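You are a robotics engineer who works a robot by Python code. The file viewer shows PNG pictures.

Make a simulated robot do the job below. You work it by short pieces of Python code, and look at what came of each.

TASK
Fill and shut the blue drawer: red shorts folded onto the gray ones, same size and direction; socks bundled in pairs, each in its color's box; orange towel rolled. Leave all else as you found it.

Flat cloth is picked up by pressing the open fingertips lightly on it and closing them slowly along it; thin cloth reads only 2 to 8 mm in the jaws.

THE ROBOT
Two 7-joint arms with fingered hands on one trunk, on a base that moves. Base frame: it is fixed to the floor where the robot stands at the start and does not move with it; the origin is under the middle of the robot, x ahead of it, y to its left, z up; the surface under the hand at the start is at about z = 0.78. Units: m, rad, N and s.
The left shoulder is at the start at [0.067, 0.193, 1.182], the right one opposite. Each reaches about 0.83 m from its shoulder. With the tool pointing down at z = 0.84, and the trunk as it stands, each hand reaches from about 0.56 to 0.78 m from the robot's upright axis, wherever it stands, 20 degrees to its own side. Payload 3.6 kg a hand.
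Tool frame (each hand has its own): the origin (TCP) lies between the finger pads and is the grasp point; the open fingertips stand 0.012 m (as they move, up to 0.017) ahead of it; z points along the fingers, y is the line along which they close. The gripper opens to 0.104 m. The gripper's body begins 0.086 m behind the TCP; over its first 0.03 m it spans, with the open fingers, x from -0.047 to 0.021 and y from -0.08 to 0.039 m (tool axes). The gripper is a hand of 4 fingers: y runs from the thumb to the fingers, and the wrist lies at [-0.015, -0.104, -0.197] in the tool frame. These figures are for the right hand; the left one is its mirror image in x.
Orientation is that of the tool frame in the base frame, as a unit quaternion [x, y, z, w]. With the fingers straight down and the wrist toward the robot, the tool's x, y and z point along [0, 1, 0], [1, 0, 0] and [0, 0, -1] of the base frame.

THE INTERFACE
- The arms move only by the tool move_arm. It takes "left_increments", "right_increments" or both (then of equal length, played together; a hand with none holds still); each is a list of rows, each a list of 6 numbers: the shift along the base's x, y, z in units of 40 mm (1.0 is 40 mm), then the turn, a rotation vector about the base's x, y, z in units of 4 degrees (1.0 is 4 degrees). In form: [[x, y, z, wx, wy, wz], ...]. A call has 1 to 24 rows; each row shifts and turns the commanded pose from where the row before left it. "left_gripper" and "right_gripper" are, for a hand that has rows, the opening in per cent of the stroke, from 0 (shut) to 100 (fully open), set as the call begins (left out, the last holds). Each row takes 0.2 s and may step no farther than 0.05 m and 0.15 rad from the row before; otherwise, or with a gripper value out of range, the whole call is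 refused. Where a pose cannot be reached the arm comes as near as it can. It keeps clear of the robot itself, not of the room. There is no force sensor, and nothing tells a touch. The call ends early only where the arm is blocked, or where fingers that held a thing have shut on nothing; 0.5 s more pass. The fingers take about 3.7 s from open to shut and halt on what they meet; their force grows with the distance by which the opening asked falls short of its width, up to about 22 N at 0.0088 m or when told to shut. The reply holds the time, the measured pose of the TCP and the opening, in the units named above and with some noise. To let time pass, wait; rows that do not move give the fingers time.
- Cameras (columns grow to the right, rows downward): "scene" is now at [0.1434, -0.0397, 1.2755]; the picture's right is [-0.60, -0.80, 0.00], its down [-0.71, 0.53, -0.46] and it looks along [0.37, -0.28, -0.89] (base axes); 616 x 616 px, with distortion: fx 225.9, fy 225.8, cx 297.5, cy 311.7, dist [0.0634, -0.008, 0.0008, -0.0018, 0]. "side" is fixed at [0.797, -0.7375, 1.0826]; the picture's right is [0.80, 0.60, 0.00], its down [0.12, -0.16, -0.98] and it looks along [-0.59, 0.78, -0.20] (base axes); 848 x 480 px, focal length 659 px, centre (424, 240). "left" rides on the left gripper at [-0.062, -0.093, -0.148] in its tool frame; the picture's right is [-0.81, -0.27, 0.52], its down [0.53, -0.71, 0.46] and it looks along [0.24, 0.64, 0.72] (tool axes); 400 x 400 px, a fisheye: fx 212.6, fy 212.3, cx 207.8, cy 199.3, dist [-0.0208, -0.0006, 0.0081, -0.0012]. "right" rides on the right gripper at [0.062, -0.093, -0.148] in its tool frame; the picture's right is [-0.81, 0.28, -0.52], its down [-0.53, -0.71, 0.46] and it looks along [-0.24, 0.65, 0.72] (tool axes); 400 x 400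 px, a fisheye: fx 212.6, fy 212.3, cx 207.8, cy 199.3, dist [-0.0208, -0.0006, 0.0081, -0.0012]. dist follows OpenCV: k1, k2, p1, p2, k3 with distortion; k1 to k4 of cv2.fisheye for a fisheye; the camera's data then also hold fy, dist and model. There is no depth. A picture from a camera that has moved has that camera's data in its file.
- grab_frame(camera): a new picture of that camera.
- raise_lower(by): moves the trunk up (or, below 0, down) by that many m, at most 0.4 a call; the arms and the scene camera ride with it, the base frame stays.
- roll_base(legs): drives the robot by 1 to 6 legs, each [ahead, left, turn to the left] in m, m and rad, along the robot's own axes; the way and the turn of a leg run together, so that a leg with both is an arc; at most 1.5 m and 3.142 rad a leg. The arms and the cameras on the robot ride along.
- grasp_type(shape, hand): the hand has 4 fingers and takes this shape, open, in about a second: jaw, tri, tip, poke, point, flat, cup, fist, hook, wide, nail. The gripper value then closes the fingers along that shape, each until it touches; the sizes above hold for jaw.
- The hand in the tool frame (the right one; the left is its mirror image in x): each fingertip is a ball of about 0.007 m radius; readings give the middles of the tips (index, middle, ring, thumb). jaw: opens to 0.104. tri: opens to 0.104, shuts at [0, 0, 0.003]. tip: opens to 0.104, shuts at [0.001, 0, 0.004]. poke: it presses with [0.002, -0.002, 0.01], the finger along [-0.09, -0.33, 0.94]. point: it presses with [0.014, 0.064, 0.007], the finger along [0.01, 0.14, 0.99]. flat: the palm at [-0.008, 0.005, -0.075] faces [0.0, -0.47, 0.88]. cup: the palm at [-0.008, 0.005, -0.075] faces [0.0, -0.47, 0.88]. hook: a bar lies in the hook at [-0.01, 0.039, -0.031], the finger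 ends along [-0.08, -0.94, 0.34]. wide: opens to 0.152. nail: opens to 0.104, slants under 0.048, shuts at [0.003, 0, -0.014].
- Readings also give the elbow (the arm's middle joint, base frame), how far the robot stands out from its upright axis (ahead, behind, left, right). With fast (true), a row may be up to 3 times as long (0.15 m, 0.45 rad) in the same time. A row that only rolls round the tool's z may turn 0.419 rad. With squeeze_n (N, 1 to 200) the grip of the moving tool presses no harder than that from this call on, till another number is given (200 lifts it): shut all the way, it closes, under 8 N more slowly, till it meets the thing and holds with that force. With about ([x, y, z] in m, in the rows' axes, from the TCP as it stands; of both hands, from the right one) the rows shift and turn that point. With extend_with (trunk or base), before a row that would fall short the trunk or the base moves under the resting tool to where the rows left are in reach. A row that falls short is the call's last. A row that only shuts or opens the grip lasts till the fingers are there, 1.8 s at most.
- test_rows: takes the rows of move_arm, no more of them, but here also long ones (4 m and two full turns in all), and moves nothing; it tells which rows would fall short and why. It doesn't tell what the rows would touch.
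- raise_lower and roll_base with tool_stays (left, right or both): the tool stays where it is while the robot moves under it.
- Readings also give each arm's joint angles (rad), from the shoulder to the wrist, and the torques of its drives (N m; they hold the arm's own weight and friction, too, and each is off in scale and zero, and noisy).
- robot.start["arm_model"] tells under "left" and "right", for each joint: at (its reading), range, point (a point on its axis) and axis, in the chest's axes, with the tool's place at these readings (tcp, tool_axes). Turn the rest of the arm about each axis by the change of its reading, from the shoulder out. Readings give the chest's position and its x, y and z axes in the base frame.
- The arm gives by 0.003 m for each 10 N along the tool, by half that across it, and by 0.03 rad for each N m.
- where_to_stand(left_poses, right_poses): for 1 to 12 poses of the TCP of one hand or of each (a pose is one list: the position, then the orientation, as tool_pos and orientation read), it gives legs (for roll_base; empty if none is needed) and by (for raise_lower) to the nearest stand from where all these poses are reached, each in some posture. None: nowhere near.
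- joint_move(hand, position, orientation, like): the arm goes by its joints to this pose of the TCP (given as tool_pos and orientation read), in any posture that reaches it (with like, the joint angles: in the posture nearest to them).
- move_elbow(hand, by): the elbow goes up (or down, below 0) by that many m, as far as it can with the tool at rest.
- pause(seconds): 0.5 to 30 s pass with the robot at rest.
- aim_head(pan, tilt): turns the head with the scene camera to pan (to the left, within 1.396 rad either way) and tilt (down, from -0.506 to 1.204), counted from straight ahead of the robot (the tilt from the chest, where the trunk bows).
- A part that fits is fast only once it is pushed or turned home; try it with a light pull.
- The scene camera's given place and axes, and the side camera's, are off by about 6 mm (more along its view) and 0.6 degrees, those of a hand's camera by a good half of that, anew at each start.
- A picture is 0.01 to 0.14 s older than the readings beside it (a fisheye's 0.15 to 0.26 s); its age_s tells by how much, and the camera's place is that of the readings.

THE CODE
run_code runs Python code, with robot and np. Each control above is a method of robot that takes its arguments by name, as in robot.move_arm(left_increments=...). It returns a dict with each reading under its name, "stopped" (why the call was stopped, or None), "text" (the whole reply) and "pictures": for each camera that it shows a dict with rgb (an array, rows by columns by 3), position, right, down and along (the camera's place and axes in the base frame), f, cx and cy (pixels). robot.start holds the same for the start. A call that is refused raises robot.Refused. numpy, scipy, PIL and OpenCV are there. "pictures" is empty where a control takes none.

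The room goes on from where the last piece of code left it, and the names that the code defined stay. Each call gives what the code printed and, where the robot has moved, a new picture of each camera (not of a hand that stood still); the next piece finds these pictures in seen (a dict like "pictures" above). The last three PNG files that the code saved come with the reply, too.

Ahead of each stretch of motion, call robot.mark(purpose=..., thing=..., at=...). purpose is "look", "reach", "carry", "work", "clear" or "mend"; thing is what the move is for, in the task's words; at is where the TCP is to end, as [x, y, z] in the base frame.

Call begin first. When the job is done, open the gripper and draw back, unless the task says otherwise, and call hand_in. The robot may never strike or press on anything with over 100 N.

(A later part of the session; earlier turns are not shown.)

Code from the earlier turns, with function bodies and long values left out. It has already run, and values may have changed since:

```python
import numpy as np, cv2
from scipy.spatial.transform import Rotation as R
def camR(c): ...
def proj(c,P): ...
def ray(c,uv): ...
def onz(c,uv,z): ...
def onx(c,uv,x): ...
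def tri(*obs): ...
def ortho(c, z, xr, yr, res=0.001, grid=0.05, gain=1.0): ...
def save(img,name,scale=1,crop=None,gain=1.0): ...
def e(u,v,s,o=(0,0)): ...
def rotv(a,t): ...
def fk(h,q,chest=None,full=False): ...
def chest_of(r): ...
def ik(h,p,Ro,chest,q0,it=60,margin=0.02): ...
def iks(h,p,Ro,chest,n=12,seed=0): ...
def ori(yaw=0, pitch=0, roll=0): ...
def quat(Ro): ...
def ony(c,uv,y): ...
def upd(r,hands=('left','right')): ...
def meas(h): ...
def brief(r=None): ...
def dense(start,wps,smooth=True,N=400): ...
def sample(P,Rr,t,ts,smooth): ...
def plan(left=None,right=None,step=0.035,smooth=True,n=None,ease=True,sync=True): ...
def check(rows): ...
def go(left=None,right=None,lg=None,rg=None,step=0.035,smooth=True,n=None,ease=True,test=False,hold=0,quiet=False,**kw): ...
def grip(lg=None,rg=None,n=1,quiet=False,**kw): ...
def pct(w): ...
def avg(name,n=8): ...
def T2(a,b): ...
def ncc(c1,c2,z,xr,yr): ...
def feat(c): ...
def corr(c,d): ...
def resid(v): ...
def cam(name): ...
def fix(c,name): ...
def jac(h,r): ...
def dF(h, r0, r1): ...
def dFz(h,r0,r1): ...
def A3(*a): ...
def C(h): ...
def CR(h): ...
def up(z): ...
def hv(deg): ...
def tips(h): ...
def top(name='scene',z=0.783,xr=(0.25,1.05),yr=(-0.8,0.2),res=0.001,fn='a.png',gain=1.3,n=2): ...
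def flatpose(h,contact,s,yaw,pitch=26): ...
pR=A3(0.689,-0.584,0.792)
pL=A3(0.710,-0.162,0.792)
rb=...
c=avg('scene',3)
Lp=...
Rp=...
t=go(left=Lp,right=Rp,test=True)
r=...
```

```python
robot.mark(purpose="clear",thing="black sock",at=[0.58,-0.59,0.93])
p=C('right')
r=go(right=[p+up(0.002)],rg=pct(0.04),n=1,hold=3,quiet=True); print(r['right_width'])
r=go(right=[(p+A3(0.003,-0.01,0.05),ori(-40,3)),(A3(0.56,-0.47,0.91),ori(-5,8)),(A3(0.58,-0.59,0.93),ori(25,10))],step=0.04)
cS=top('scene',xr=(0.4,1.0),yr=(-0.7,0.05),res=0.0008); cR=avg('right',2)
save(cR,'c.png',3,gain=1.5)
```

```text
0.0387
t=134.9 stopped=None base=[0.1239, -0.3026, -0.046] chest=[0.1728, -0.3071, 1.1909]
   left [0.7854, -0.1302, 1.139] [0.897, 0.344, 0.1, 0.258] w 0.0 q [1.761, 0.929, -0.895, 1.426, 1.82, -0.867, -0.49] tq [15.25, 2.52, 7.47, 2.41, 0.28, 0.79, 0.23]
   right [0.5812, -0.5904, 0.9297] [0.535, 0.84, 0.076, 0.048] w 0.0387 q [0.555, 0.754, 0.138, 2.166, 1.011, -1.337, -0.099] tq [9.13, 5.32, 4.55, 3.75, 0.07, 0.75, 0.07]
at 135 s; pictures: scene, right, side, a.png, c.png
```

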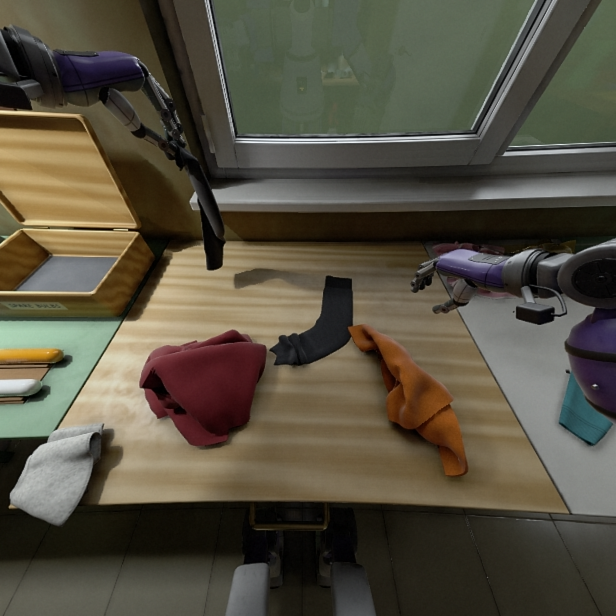

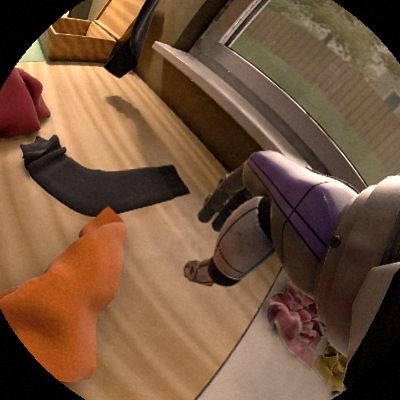

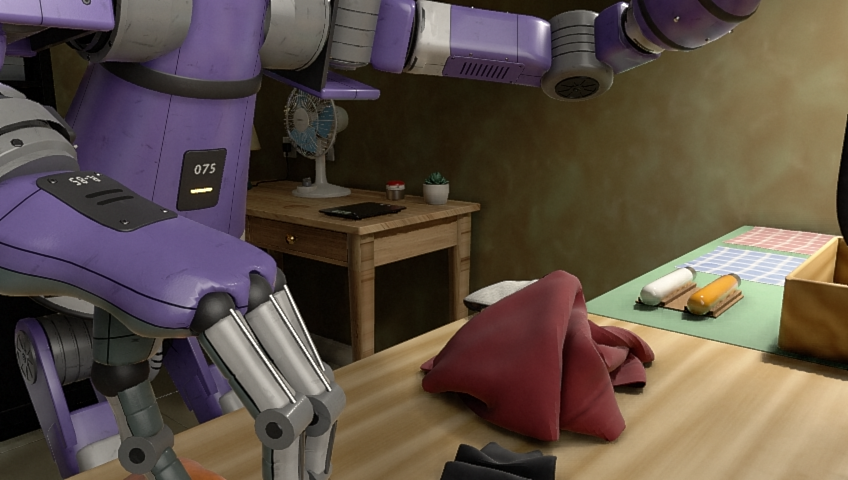

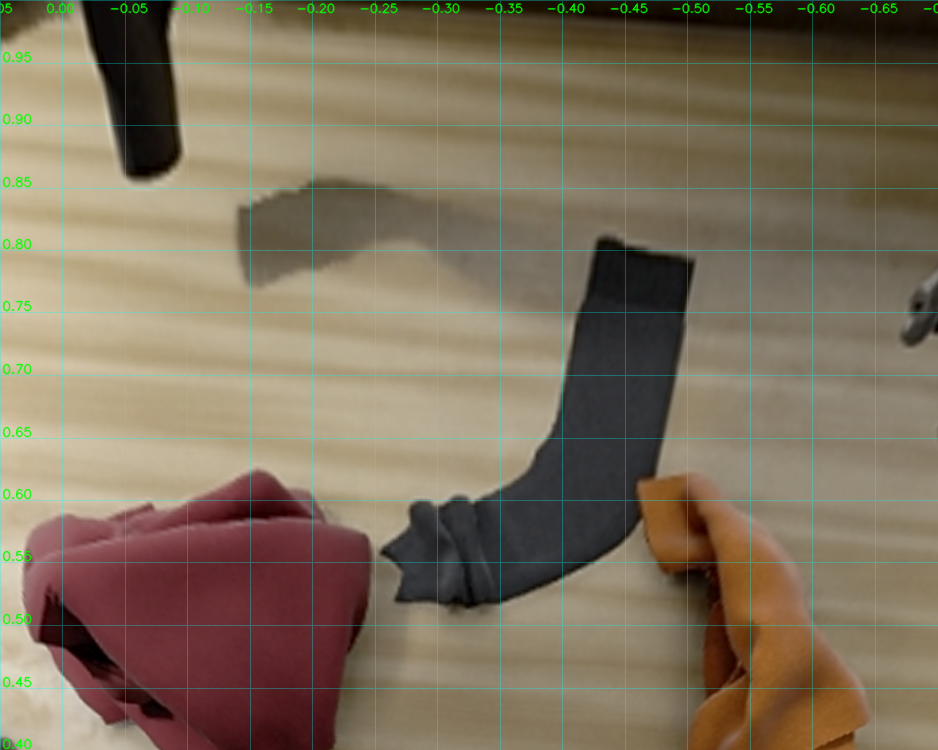

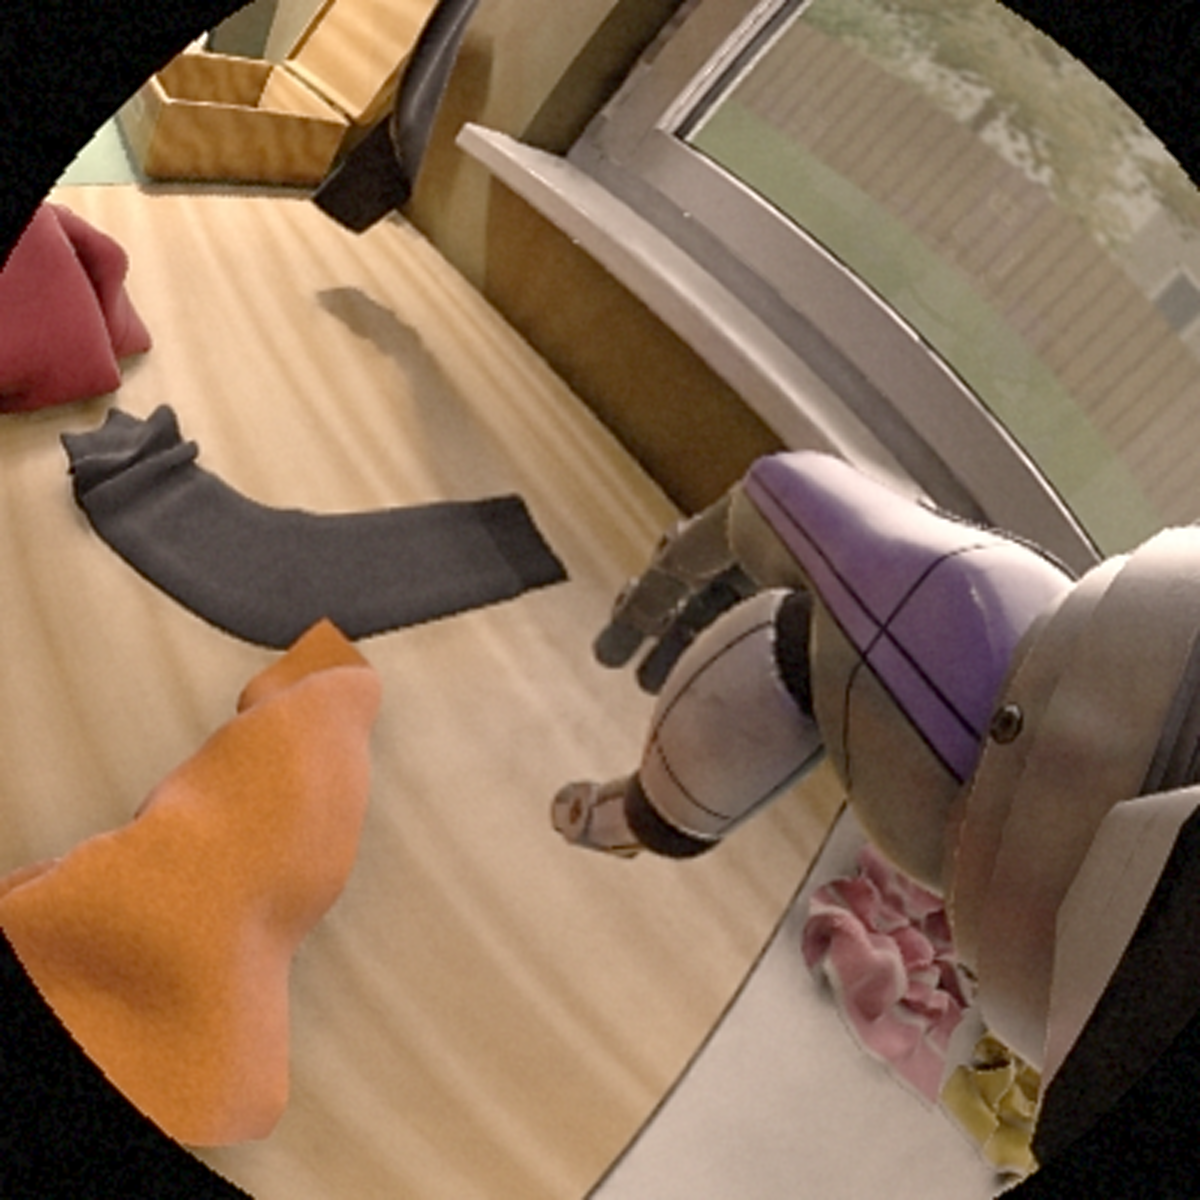

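```python
Rz=R.from_euler('z',-12,degrees=True).as_matrix()
def tf(p,yaw,pitch): return (A3(0.555,-0.315,0)+Rz@(A3(*p)-A3(0.545,-0.325,0)),ori(yaw-12,pitch))
Lp=[(A3(0.79,-0.31,1.14),ori(-66,34)),tf((0.80,-0.425,1.105),-66,34),tf((0.775,-0.435,1.068),-66,31),tf((0.72,-0.437,1.02),-65,26),tf((0.655,-0.42,0.962),-60,18),tf((0.588,-0.37,0.885),-54,10),tf((0.545,-0.326,0.817),-50,3)]
robot.mark(purpose="carry",thing="black sock",at=Lp[-1][0].tolist())
t=go(left=Lp,test=True)
if 'every row' in t['text']:
    r=go(left=Lp,step=0.024)
    cS=top('scene',xr=(0.4,1.0),yr=(-0.7,0.05),res=0.0008); cR=top('right',xr=(0.45,0.95),yr=(-0.6,-0.2),res=0.0005,fn='b.png',gain=1.8); save(cam('left'),'c.png',2.5,gain=1.6)
```

```text
rows 22 every row is in reach
left fingertips at the last pose, as now bent (base frame): [[0.552, -0.32, 0.814], [0.567, -0.314, 0.812], [0.58, -0.303, 0.817], [0.549, -0.303, 0.812]]
t=142.2 stopped=None base=[0.1239, -0.3026, -0.046] chest=[0.1729, -0.3071, 1.1908]
   left [0.5543, -0.3161, 0.8162] [0.97, 0.242, 0.007, 0.025] w 0.0 q [1.445, 0.74, -1.456, 2.016, 0.841, -0.822, 0.325] tq [12.26, 1.57, 6.84, 4.26, -0.18, 0.59, 0.16]
   right [0.5813, -0.5902, 0.9294] [0.536, 0.84, 0.075, 0.049] w 0.0387 q [0.557, 0.754, 0.136, 2.168, 1.007, -1.339, -0.096] tq [8.31, 5.56, 5.13, 3.32, 0.06, 0.83, 0.0]
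at 142 s; pictures: scene, left, side, a.png, b.png, c.png
```

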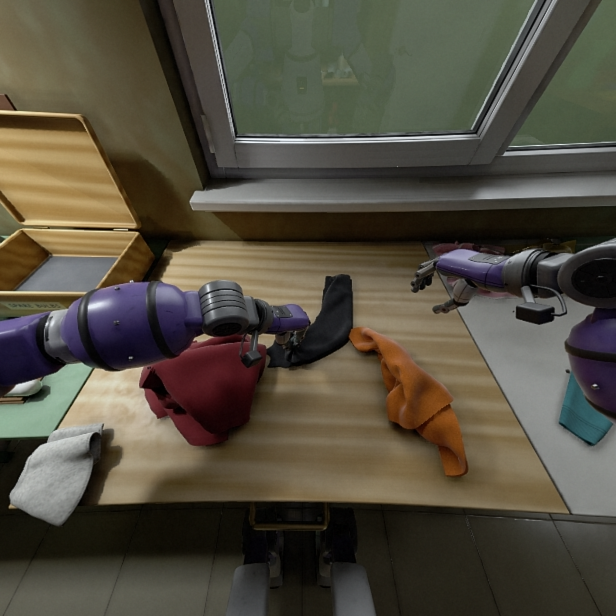

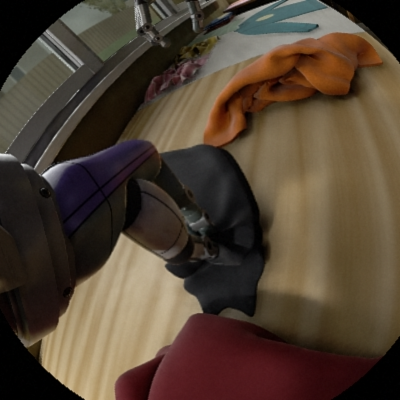

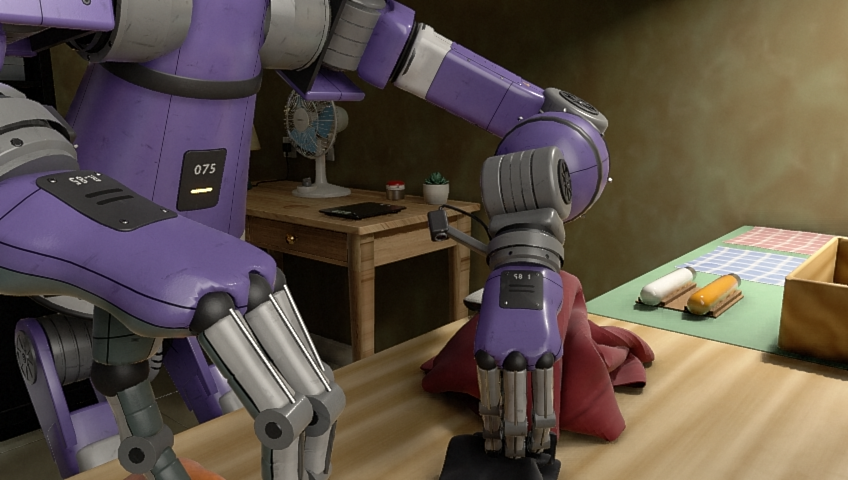

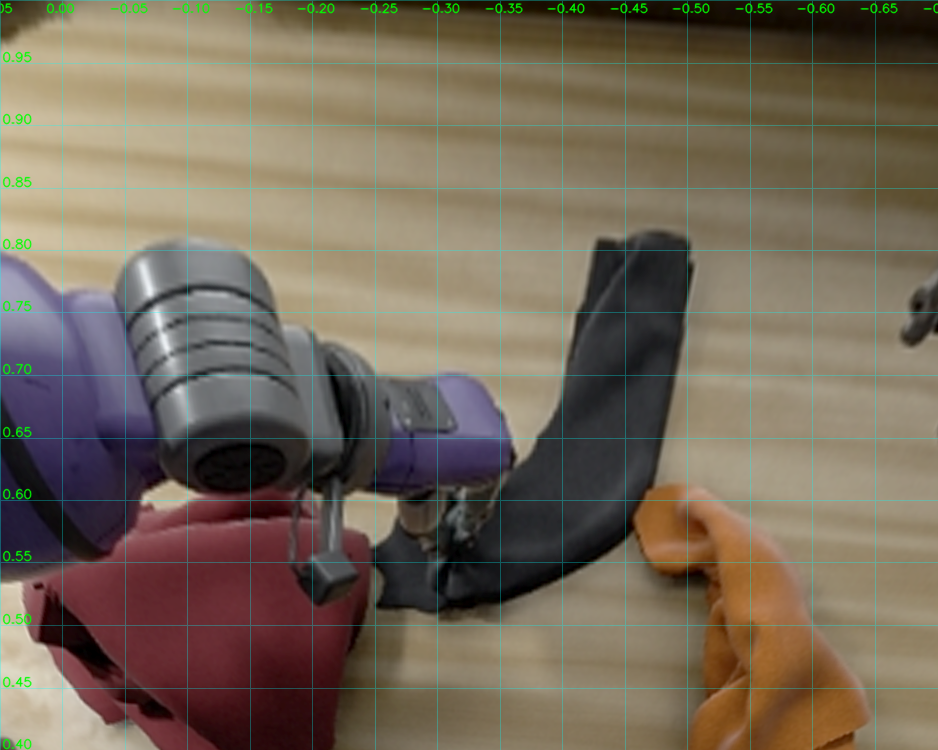

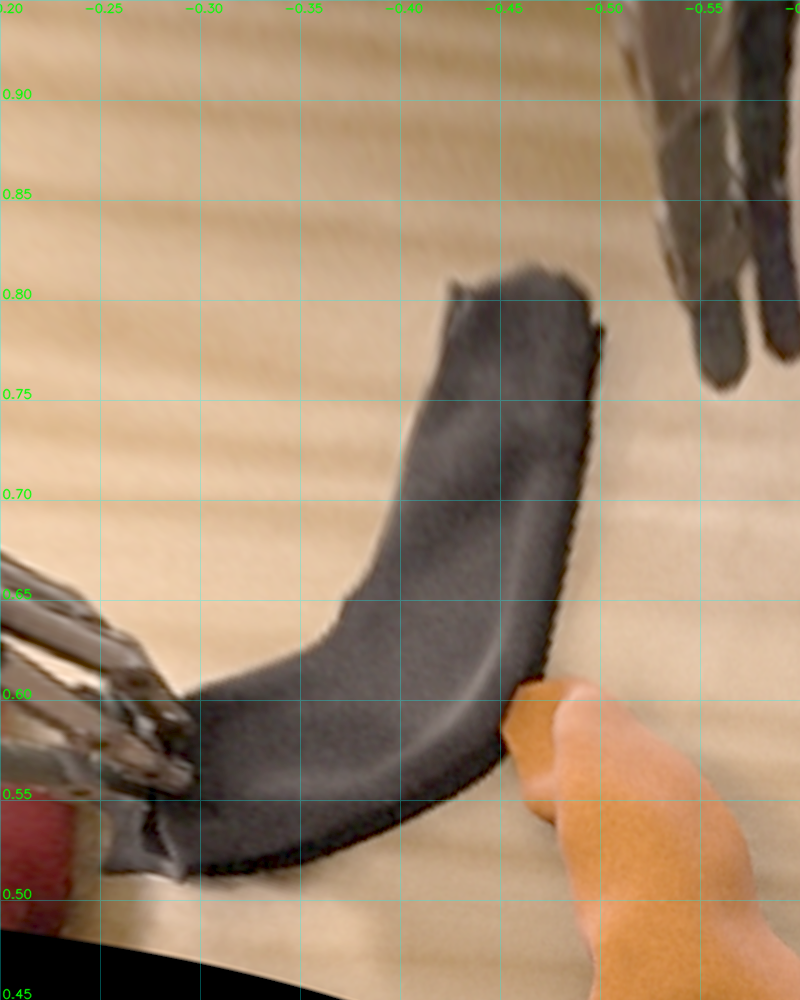

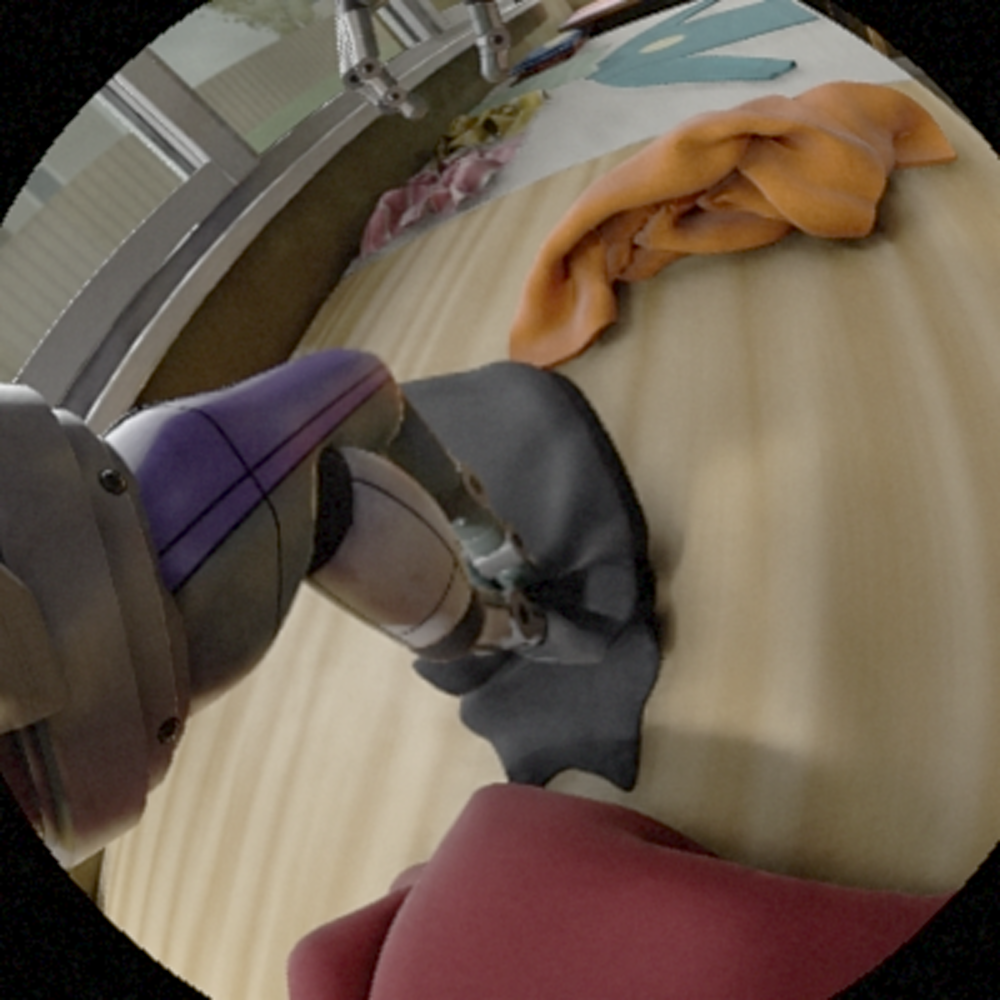

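```python
robot.mark(purpose="work",thing="black socks",at=[0.578,-0.37,0.813])
r=go(left=[(A3(0.549,-0.305,0.807),ori(-68,2))],n=2,quiet=True)
r=grip(lg=pct(0.055),quiet=True); rb=r; print(r['left_width'])
r=go(left=[(A3(0.547,-0.300,0.7938),ori(-68,4))],n=2,quiet=True); print(dFz('left',rb,r),meas('left')[0])
save(cam('left'),'a.png',2.5,gain=1.7)
r=grip(lg=0,quiet=True); print(r['left_width'],r['left_fingertips'])
p0=C('left'); f=hv(-65)
Lp=[(p0+0.004*f+up(0.025),ori(-67,-5)),(p0+0.03*f+up(0.04),ori(-65,-20))]
r=go(left=Lp,step=0.02)
save(cam('left'),'b.png',2.5,gain=1.7); save(cam('right'),'c.png',6,(0,100,180,240),gain=1.7)
```

```text
0.0547
6.1 [ 0.5476 -0.3007  0.7959]
0.0 [[-0.0064, 0.0031, 0.0037], [0.0109, 0.0028, 0.0044], [0.0282, 0.0003, 0.0011], [0.0006, -0.0126, 0.0038]]
t=150.7 stopped=None base=[0.1239, -0.3026, -0.046] chest=[0.1727, -0.307, 1.1913]
   left [0.5597, -0.3273, 0.8336] [0.961, 0.214, -0.038, -0.169] w 0.0 q [1.682, 0.461, -1.539, 1.789, 1.152, -1.229, 0.264] tq [14.09, -0.05, 7.27, 2.99, -0.21, 0.33, 0.23]
   right [0.5812, -0.5901, 0.9294] [0.536, 0.84, 0.075, 0.049] w 0.0387 q [0.555, 0.752, 0.134, 2.166, 1.005, -1.337, -0.096] tq [8.38, 5.21, 5.28, 3.47, 0.11, 0.85, -0.02]
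at 151 s; pictures: scene, left, side, a.png, b.png, c.png
```

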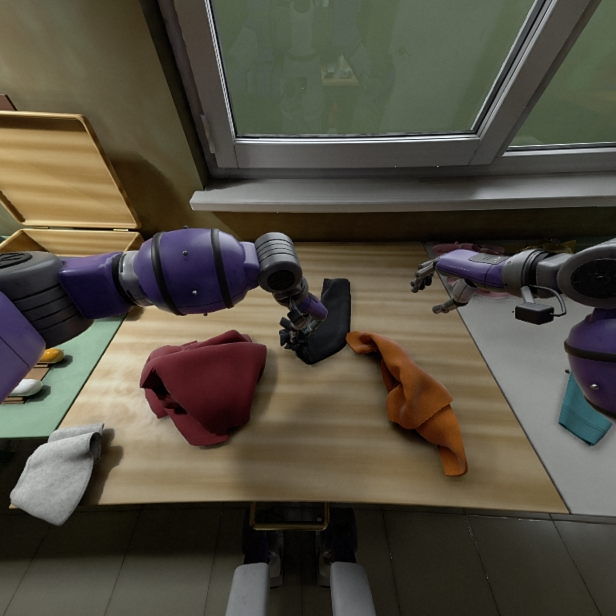

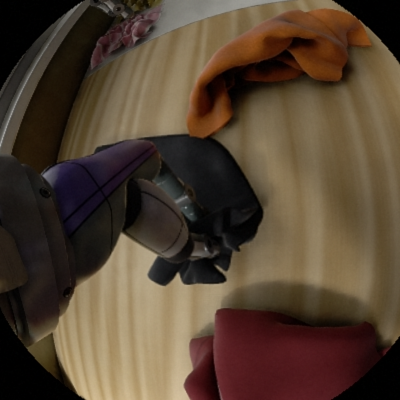

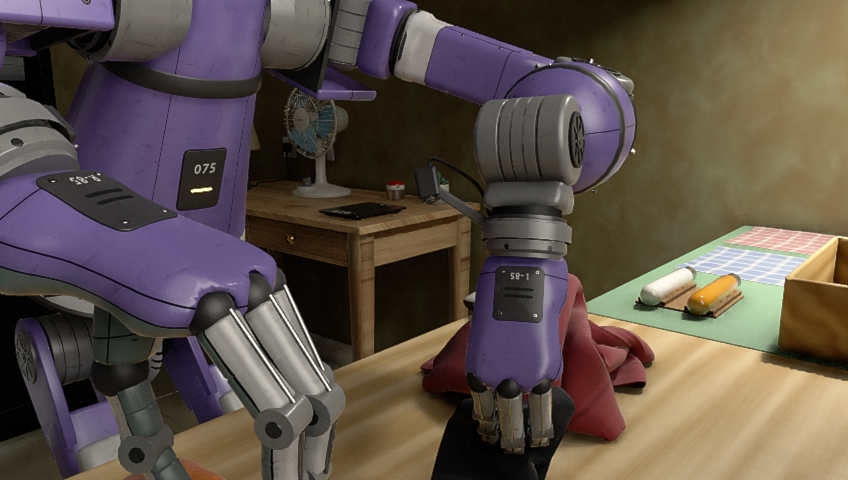

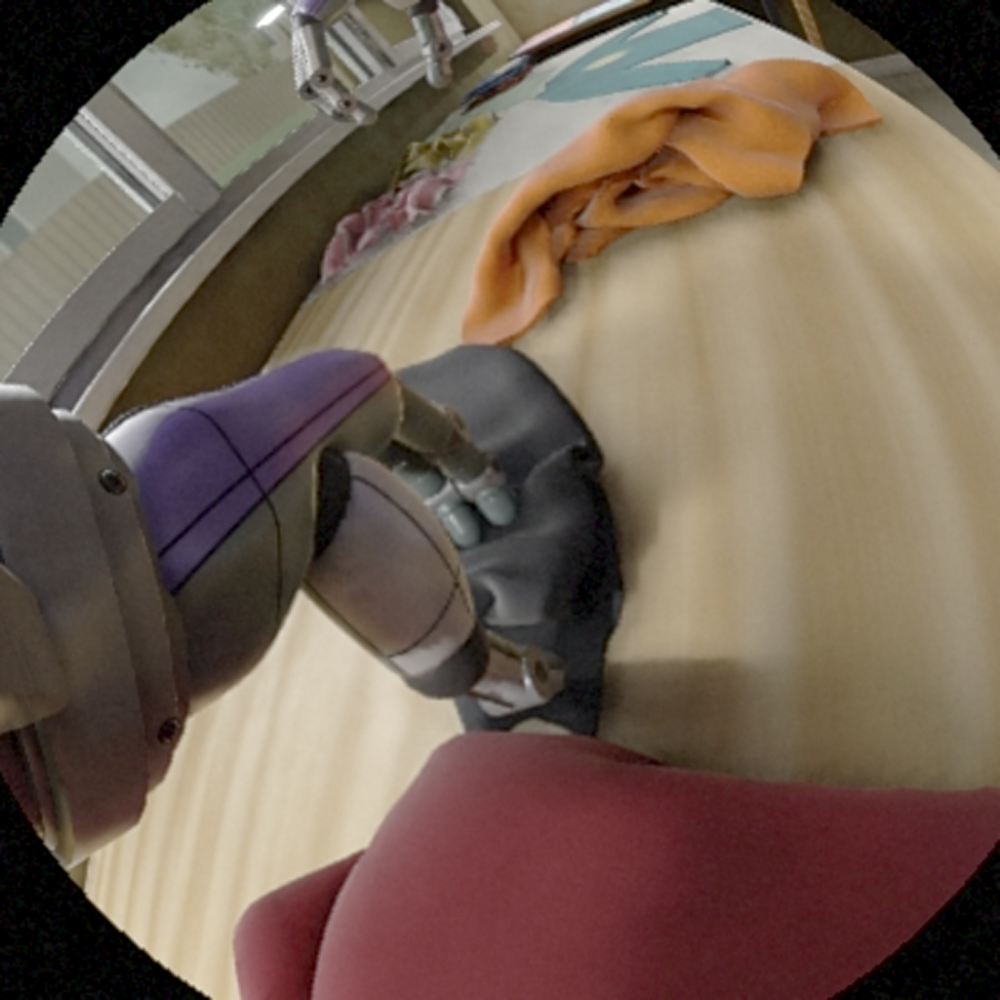

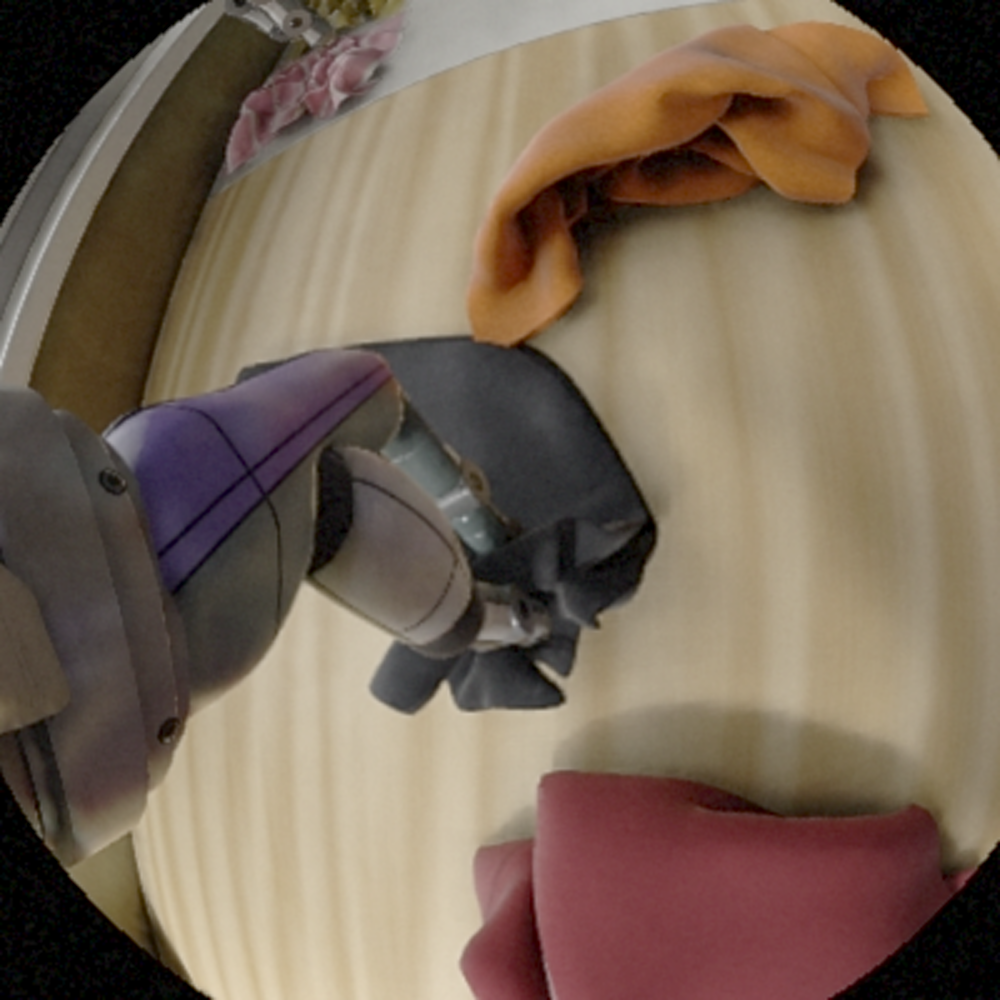

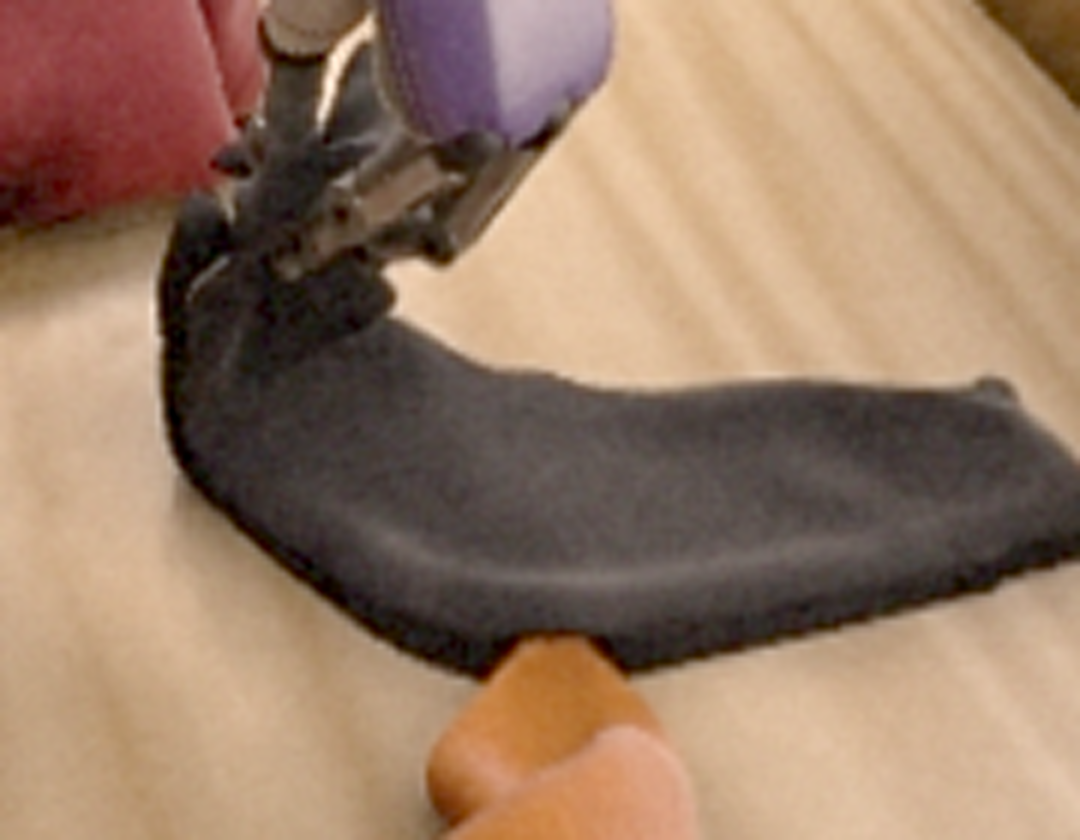

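```python
f=hv(-60)
p1=p0+0.08*f+up(0.02)
r=go(left=[(p0+0.06*f+up(0.035),ori(-62,-32)),(p1,ori(-58,-40))],step=0.02,quiet=True)
zt=CR('left')[:,2]
r=go(left=[p1+up(0.008)],lg=pct(0.03),n=3,hold=1,quiet=True); print(r['left_width'])
r=go(left=[(C('left')-0.03*zt+up(0.012),ori(-56,-36)),(A3(0.575,-0.37,0.885),ori(-40,-5))],lg=pct(0.045),step=0.025)
cR=cam('right'); save(cR,'a.png',6,(0,100,180,240),gain=1.8); cL=top('left',z=0.79,xr=(0.45,0.85),yr=(-0.55,-0.2),res=0.0005,fn='c.png',gain=1.9); save(ortho(cR,0.79,(0.45,0.85),(-0.55,-0.2),0.0005,gain=1.9),'b.png')
```

```text
0.0294
t=155.6 stopped=None base=[0.1239, -0.3026, -0.046] chest=[0.1727, -0.3072, 1.1913]
   left [0.5748, -0.3702, 0.8848] [0.906, 0.421, -0.02, -0.04] w 0.0435 q [1.693, 0.463, -1.487, 1.97, 0.831, -1.253, 0.894] tq [13.55, -0.21, 7.39, 3.06, -0.56, 0.41, 0.24]
   right [0.5811, -0.5899, 0.9294] [0.536, 0.84, 0.075, 0.048] w 0.0387 q [0.555, 0.752, 0.134, 2.168, 1.005, -1.337, -0.096] tq [8.97, 5.83, 5.04, 3.66, 0.01, 0.78, 0.04]
at 156 s; pictures: scene, left, side, a.png, c.png, b.png
```

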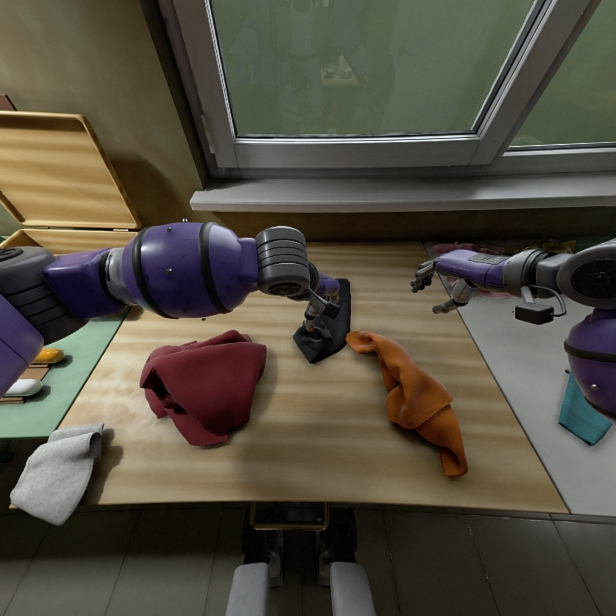

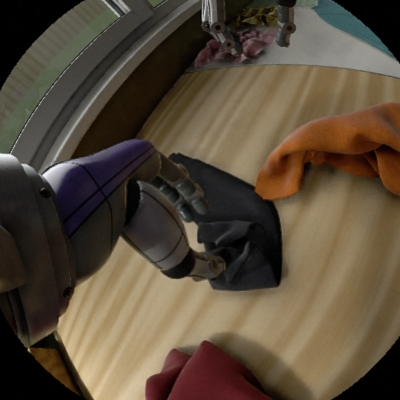

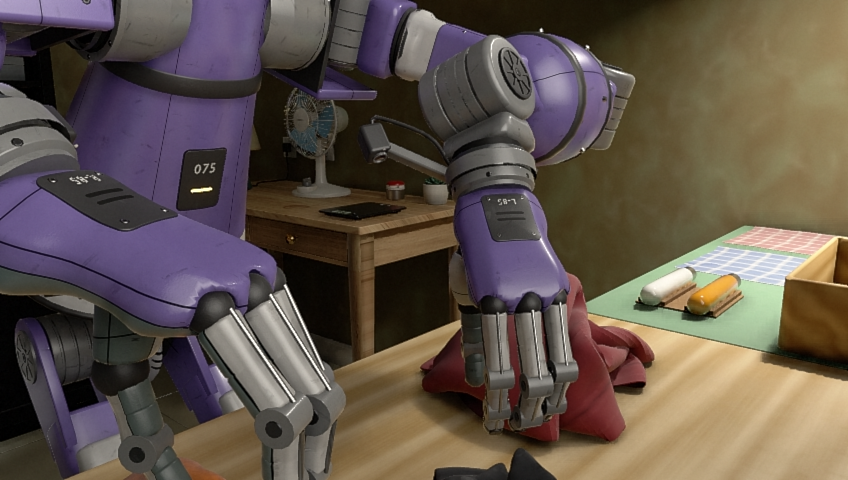

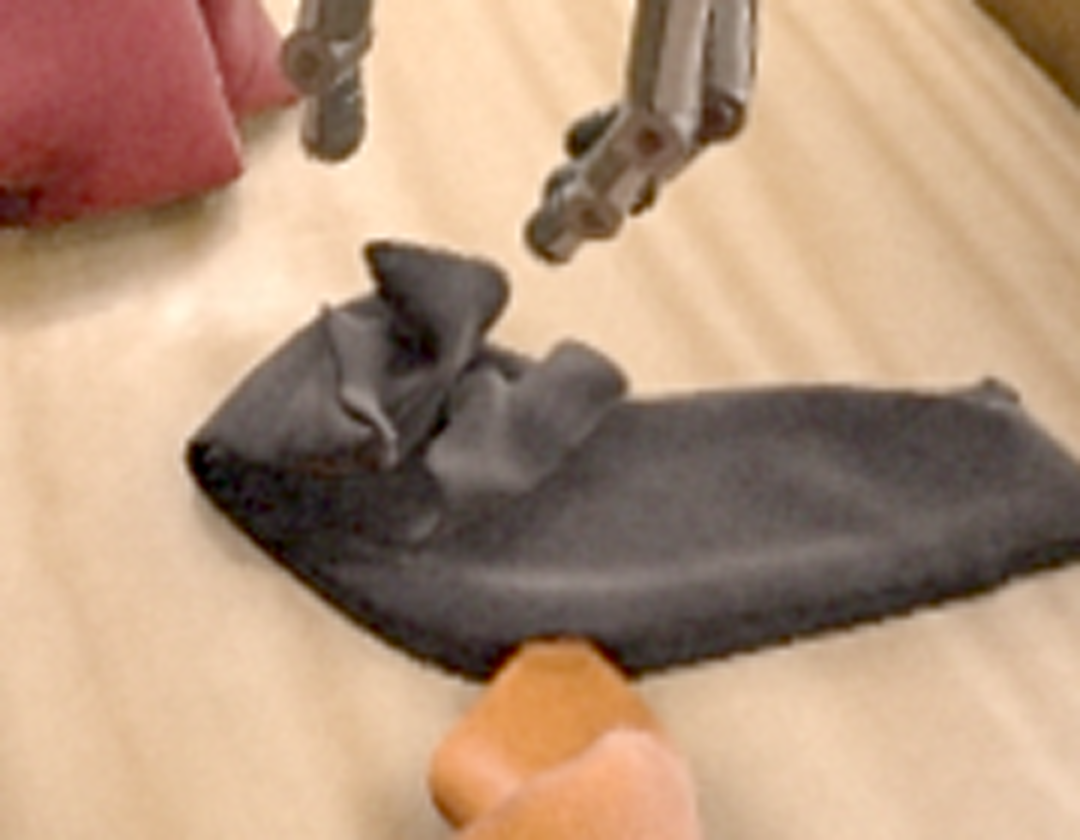

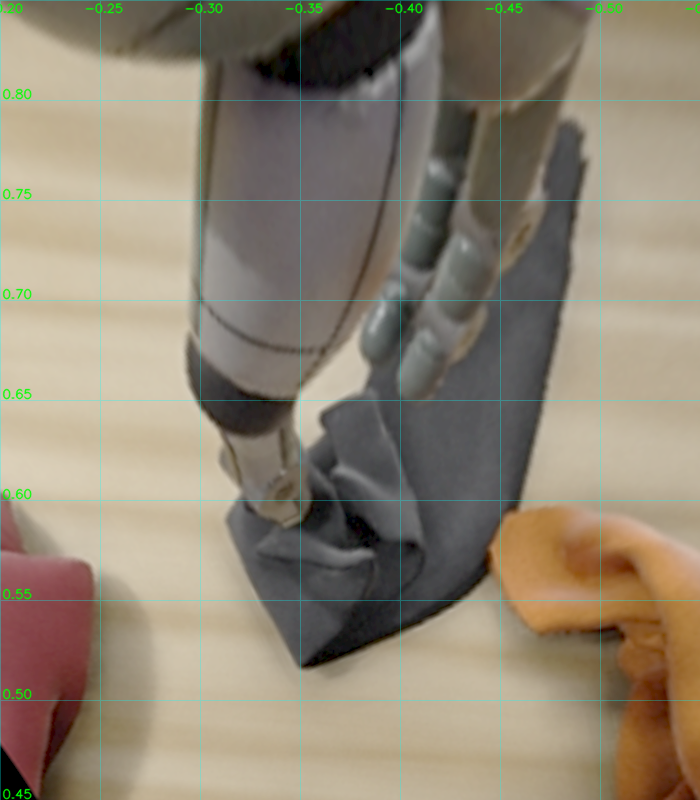

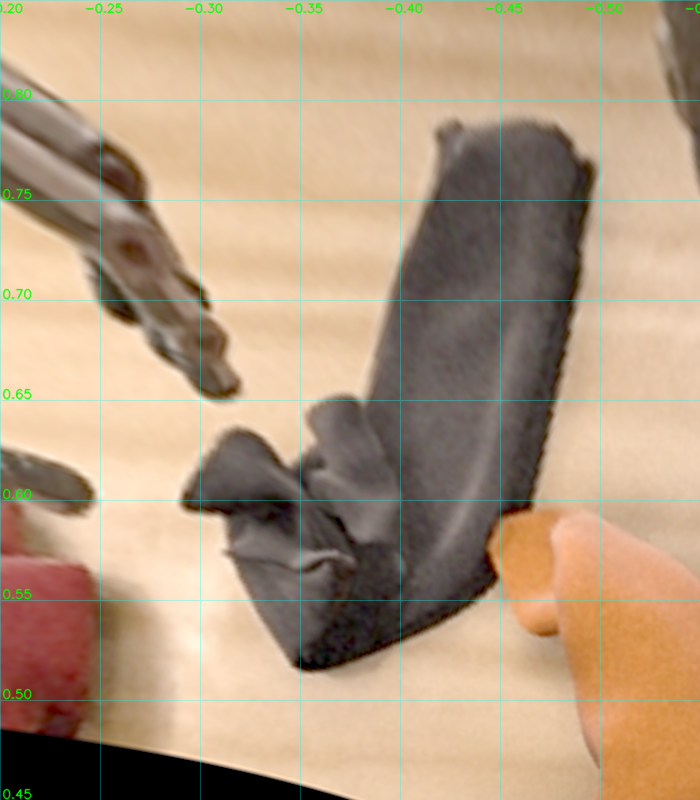

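```python
robot.mark(purpose="work",thing="black socks",at=[0.615,-0.375,0.82])
p0=A3(0.562,-0.350,0.797)
r=go(left=[(p0+up(0.045),ori(-45,8)),(p0+up(0.025),ori(-46,9))],lg=pct(0.05),step=0.03,quiet=True); rb=r
r=go(left=[p0],n=2,quiet=True); print(dFz('left',rb,r),meas('left')[0],tips('left'))
r=grip(lg=0,quiet=True); print(r['left_width'],dFz('left',rb,r))
save(cam('right'),'a.png',6,(0,100,180,240),gain=1.8)
Lp=[(A3(0.545,-0.322,0.815),ori(-42,6)),(A3(0.545,-0.32,0.843),ori(-34,-8)),(A3(0.585,-0.35,0.848),ori(-26,-24)),(A3(0.62,-0.375,0.822),ori(-20,-36))]
t=go(left=Lp,test=True)
if 'every row' in t['text']:
    r=go(left=Lp,step=0.02,quiet=True)
    save(cam('right'),'b.png',6,(0,100,180,240),gain=1.8); cL=top('left',z=0.79,xr=(0.45,0.85),yr=(-0.55,-0.2),res=0.0005,fn='c.png',gain=1.9)
```

```text
1.6 [ 0.562  -0.3507  0.7977] [[ 0.5804 -0.3787  0.7983]
 [ 0.5926 -0.3662  0.7985]
 [ 0.6034 -0.3548  0.8026]
 [ 0.5397 -0.3269  0.7893]]
0.0003 4.9
rows 9 every row is in reach
left fingertips at the last pose, as now bent (base frame): [[0.619, -0.382, 0.815], [0.626, -0.366, 0.815], [0.631, -0.35, 0.821], [0.606, -0.372, 0.827]]
at 164 s; pictures: scene, left, side, a.png, b.png, c.png
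```

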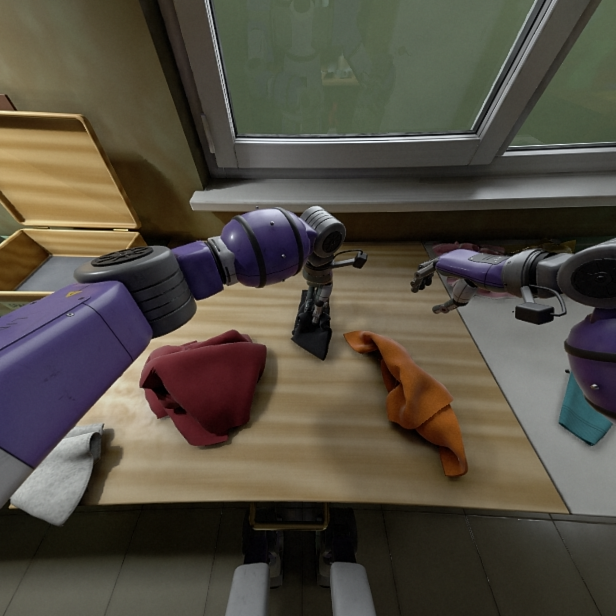

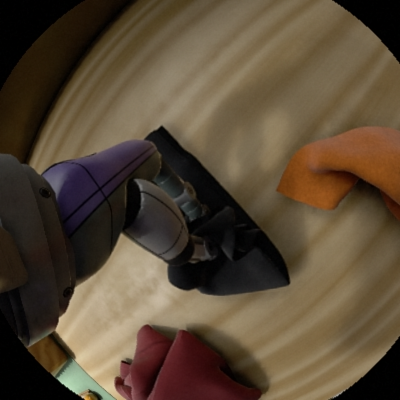

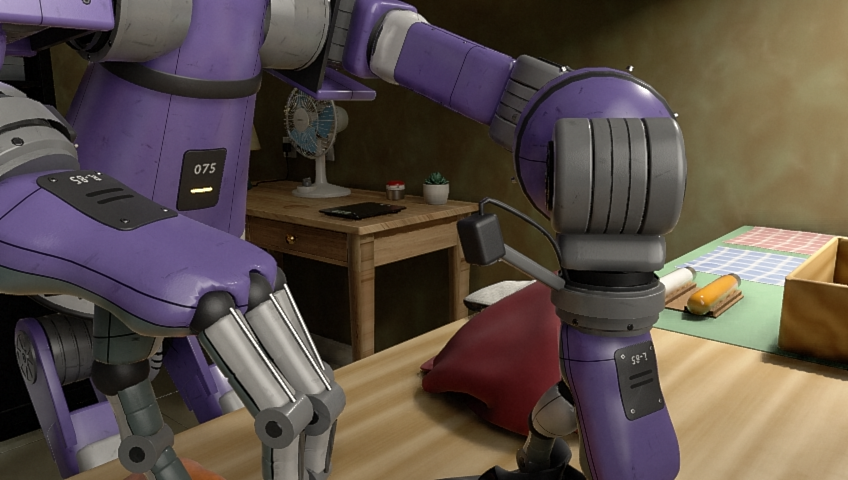

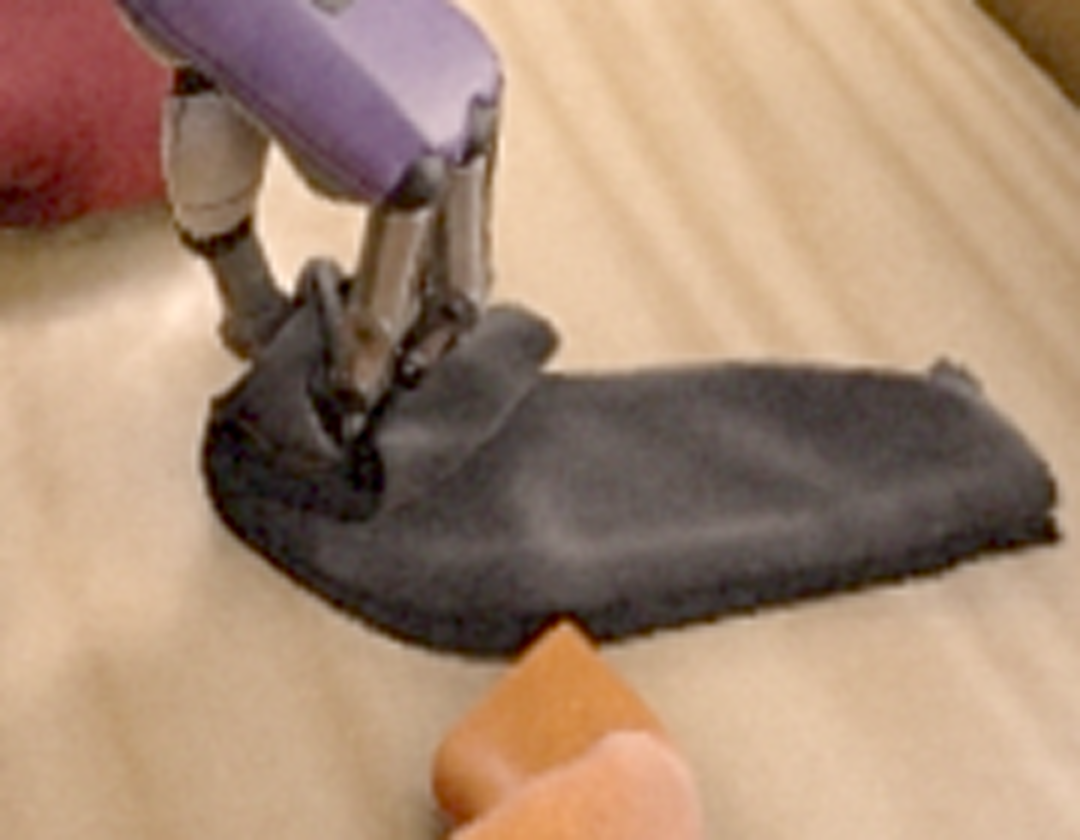

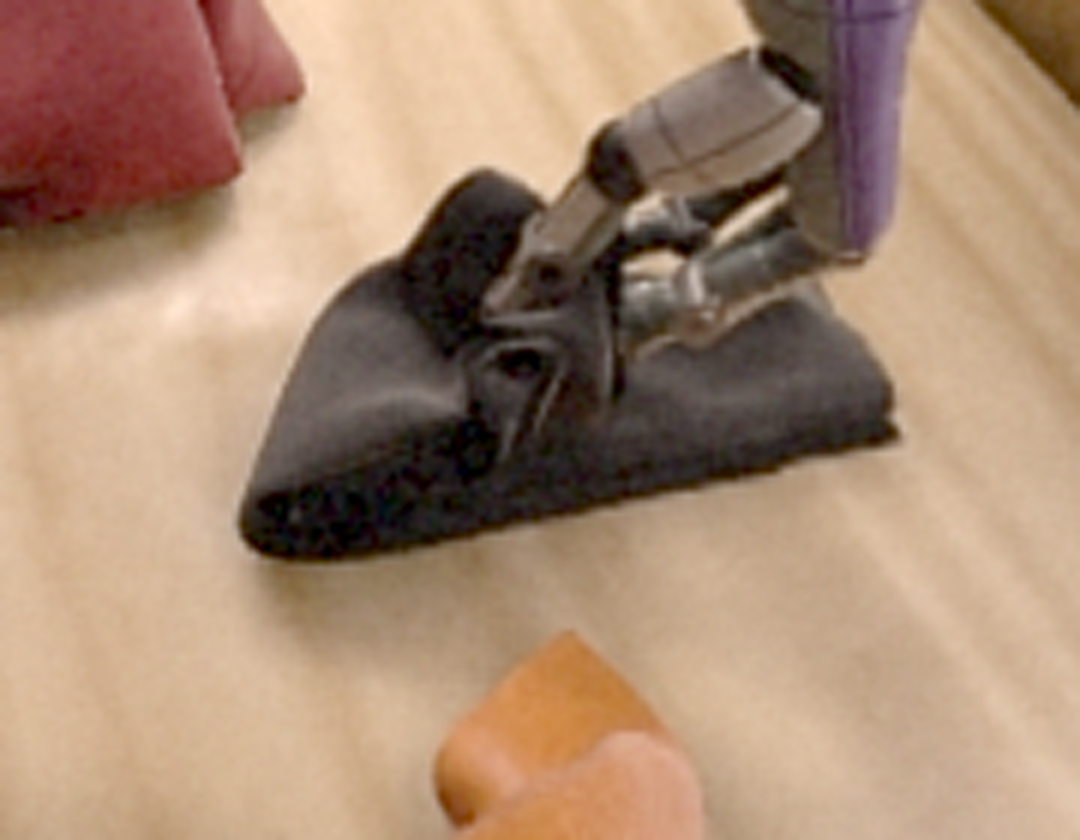

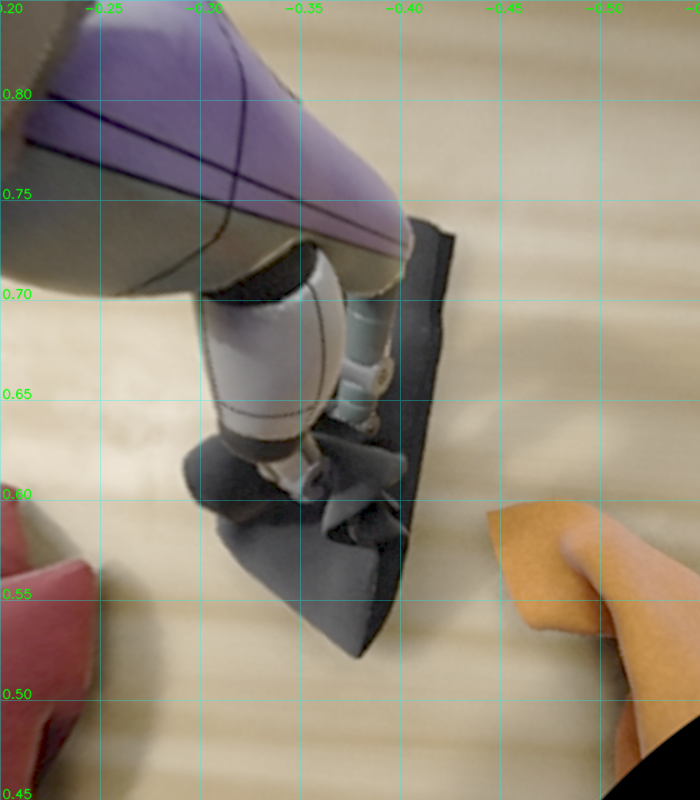

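```python
p1=C('left'); zt=CR('left')[:,2]
r=go(left=[p1+up(0.006)+0.008*hv(-20)],lg=pct(0.035),n=3,hold=1,quiet=True); print(r['left_width'])
r=go(left=[(C('left')-0.02*zt+up(0.012),ori(-20,-30)),(A3(0.585,-0.365,0.875),ori(-22,3))],lg=pct(0.05),step=0.025)
cR=cam('right'); save(cR,'a.png',6,(0,100,180,240),gain=1.8); cL=top('left',z=0.795,xr=(0.45,0.85),yr=(-0.55,-0.2),res=0.0005,fn='c.png',gain=1.9); save(ortho(cR,0.795,(0.45,0.85),(-0.55,-0.2),0.0005,gain=1.9),'b.png')
```

```text
0.0346
t=167.0 stopped=None base=[0.1239, -0.3026, -0.046] chest=[0.1726, -0.307, 1.1916]
   left [0.5847, -0.3656, 0.8744] [0.827, 0.561, 0.016, 0.024] w 0.049 q [1.637, 0.45, -1.546, 2.047, 0.503, -1.393, 1.309] tq [13.49, -0.95, 7.04, 3.17, -0.66, 0.1, 0.16]
   right [0.581, -0.5897, 0.9294] [0.536, 0.84, 0.075, 0.048] w 0.0387 q [0.555, 0.752, 0.134, 2.166, 1.005, -1.337, -0.096] tq [8.94, 5.73, 4.76, 3.71, 0.04, 0.76, 0.09]
at 167 s; pictures: scene, left, side, a.png, c.png, b.png
```

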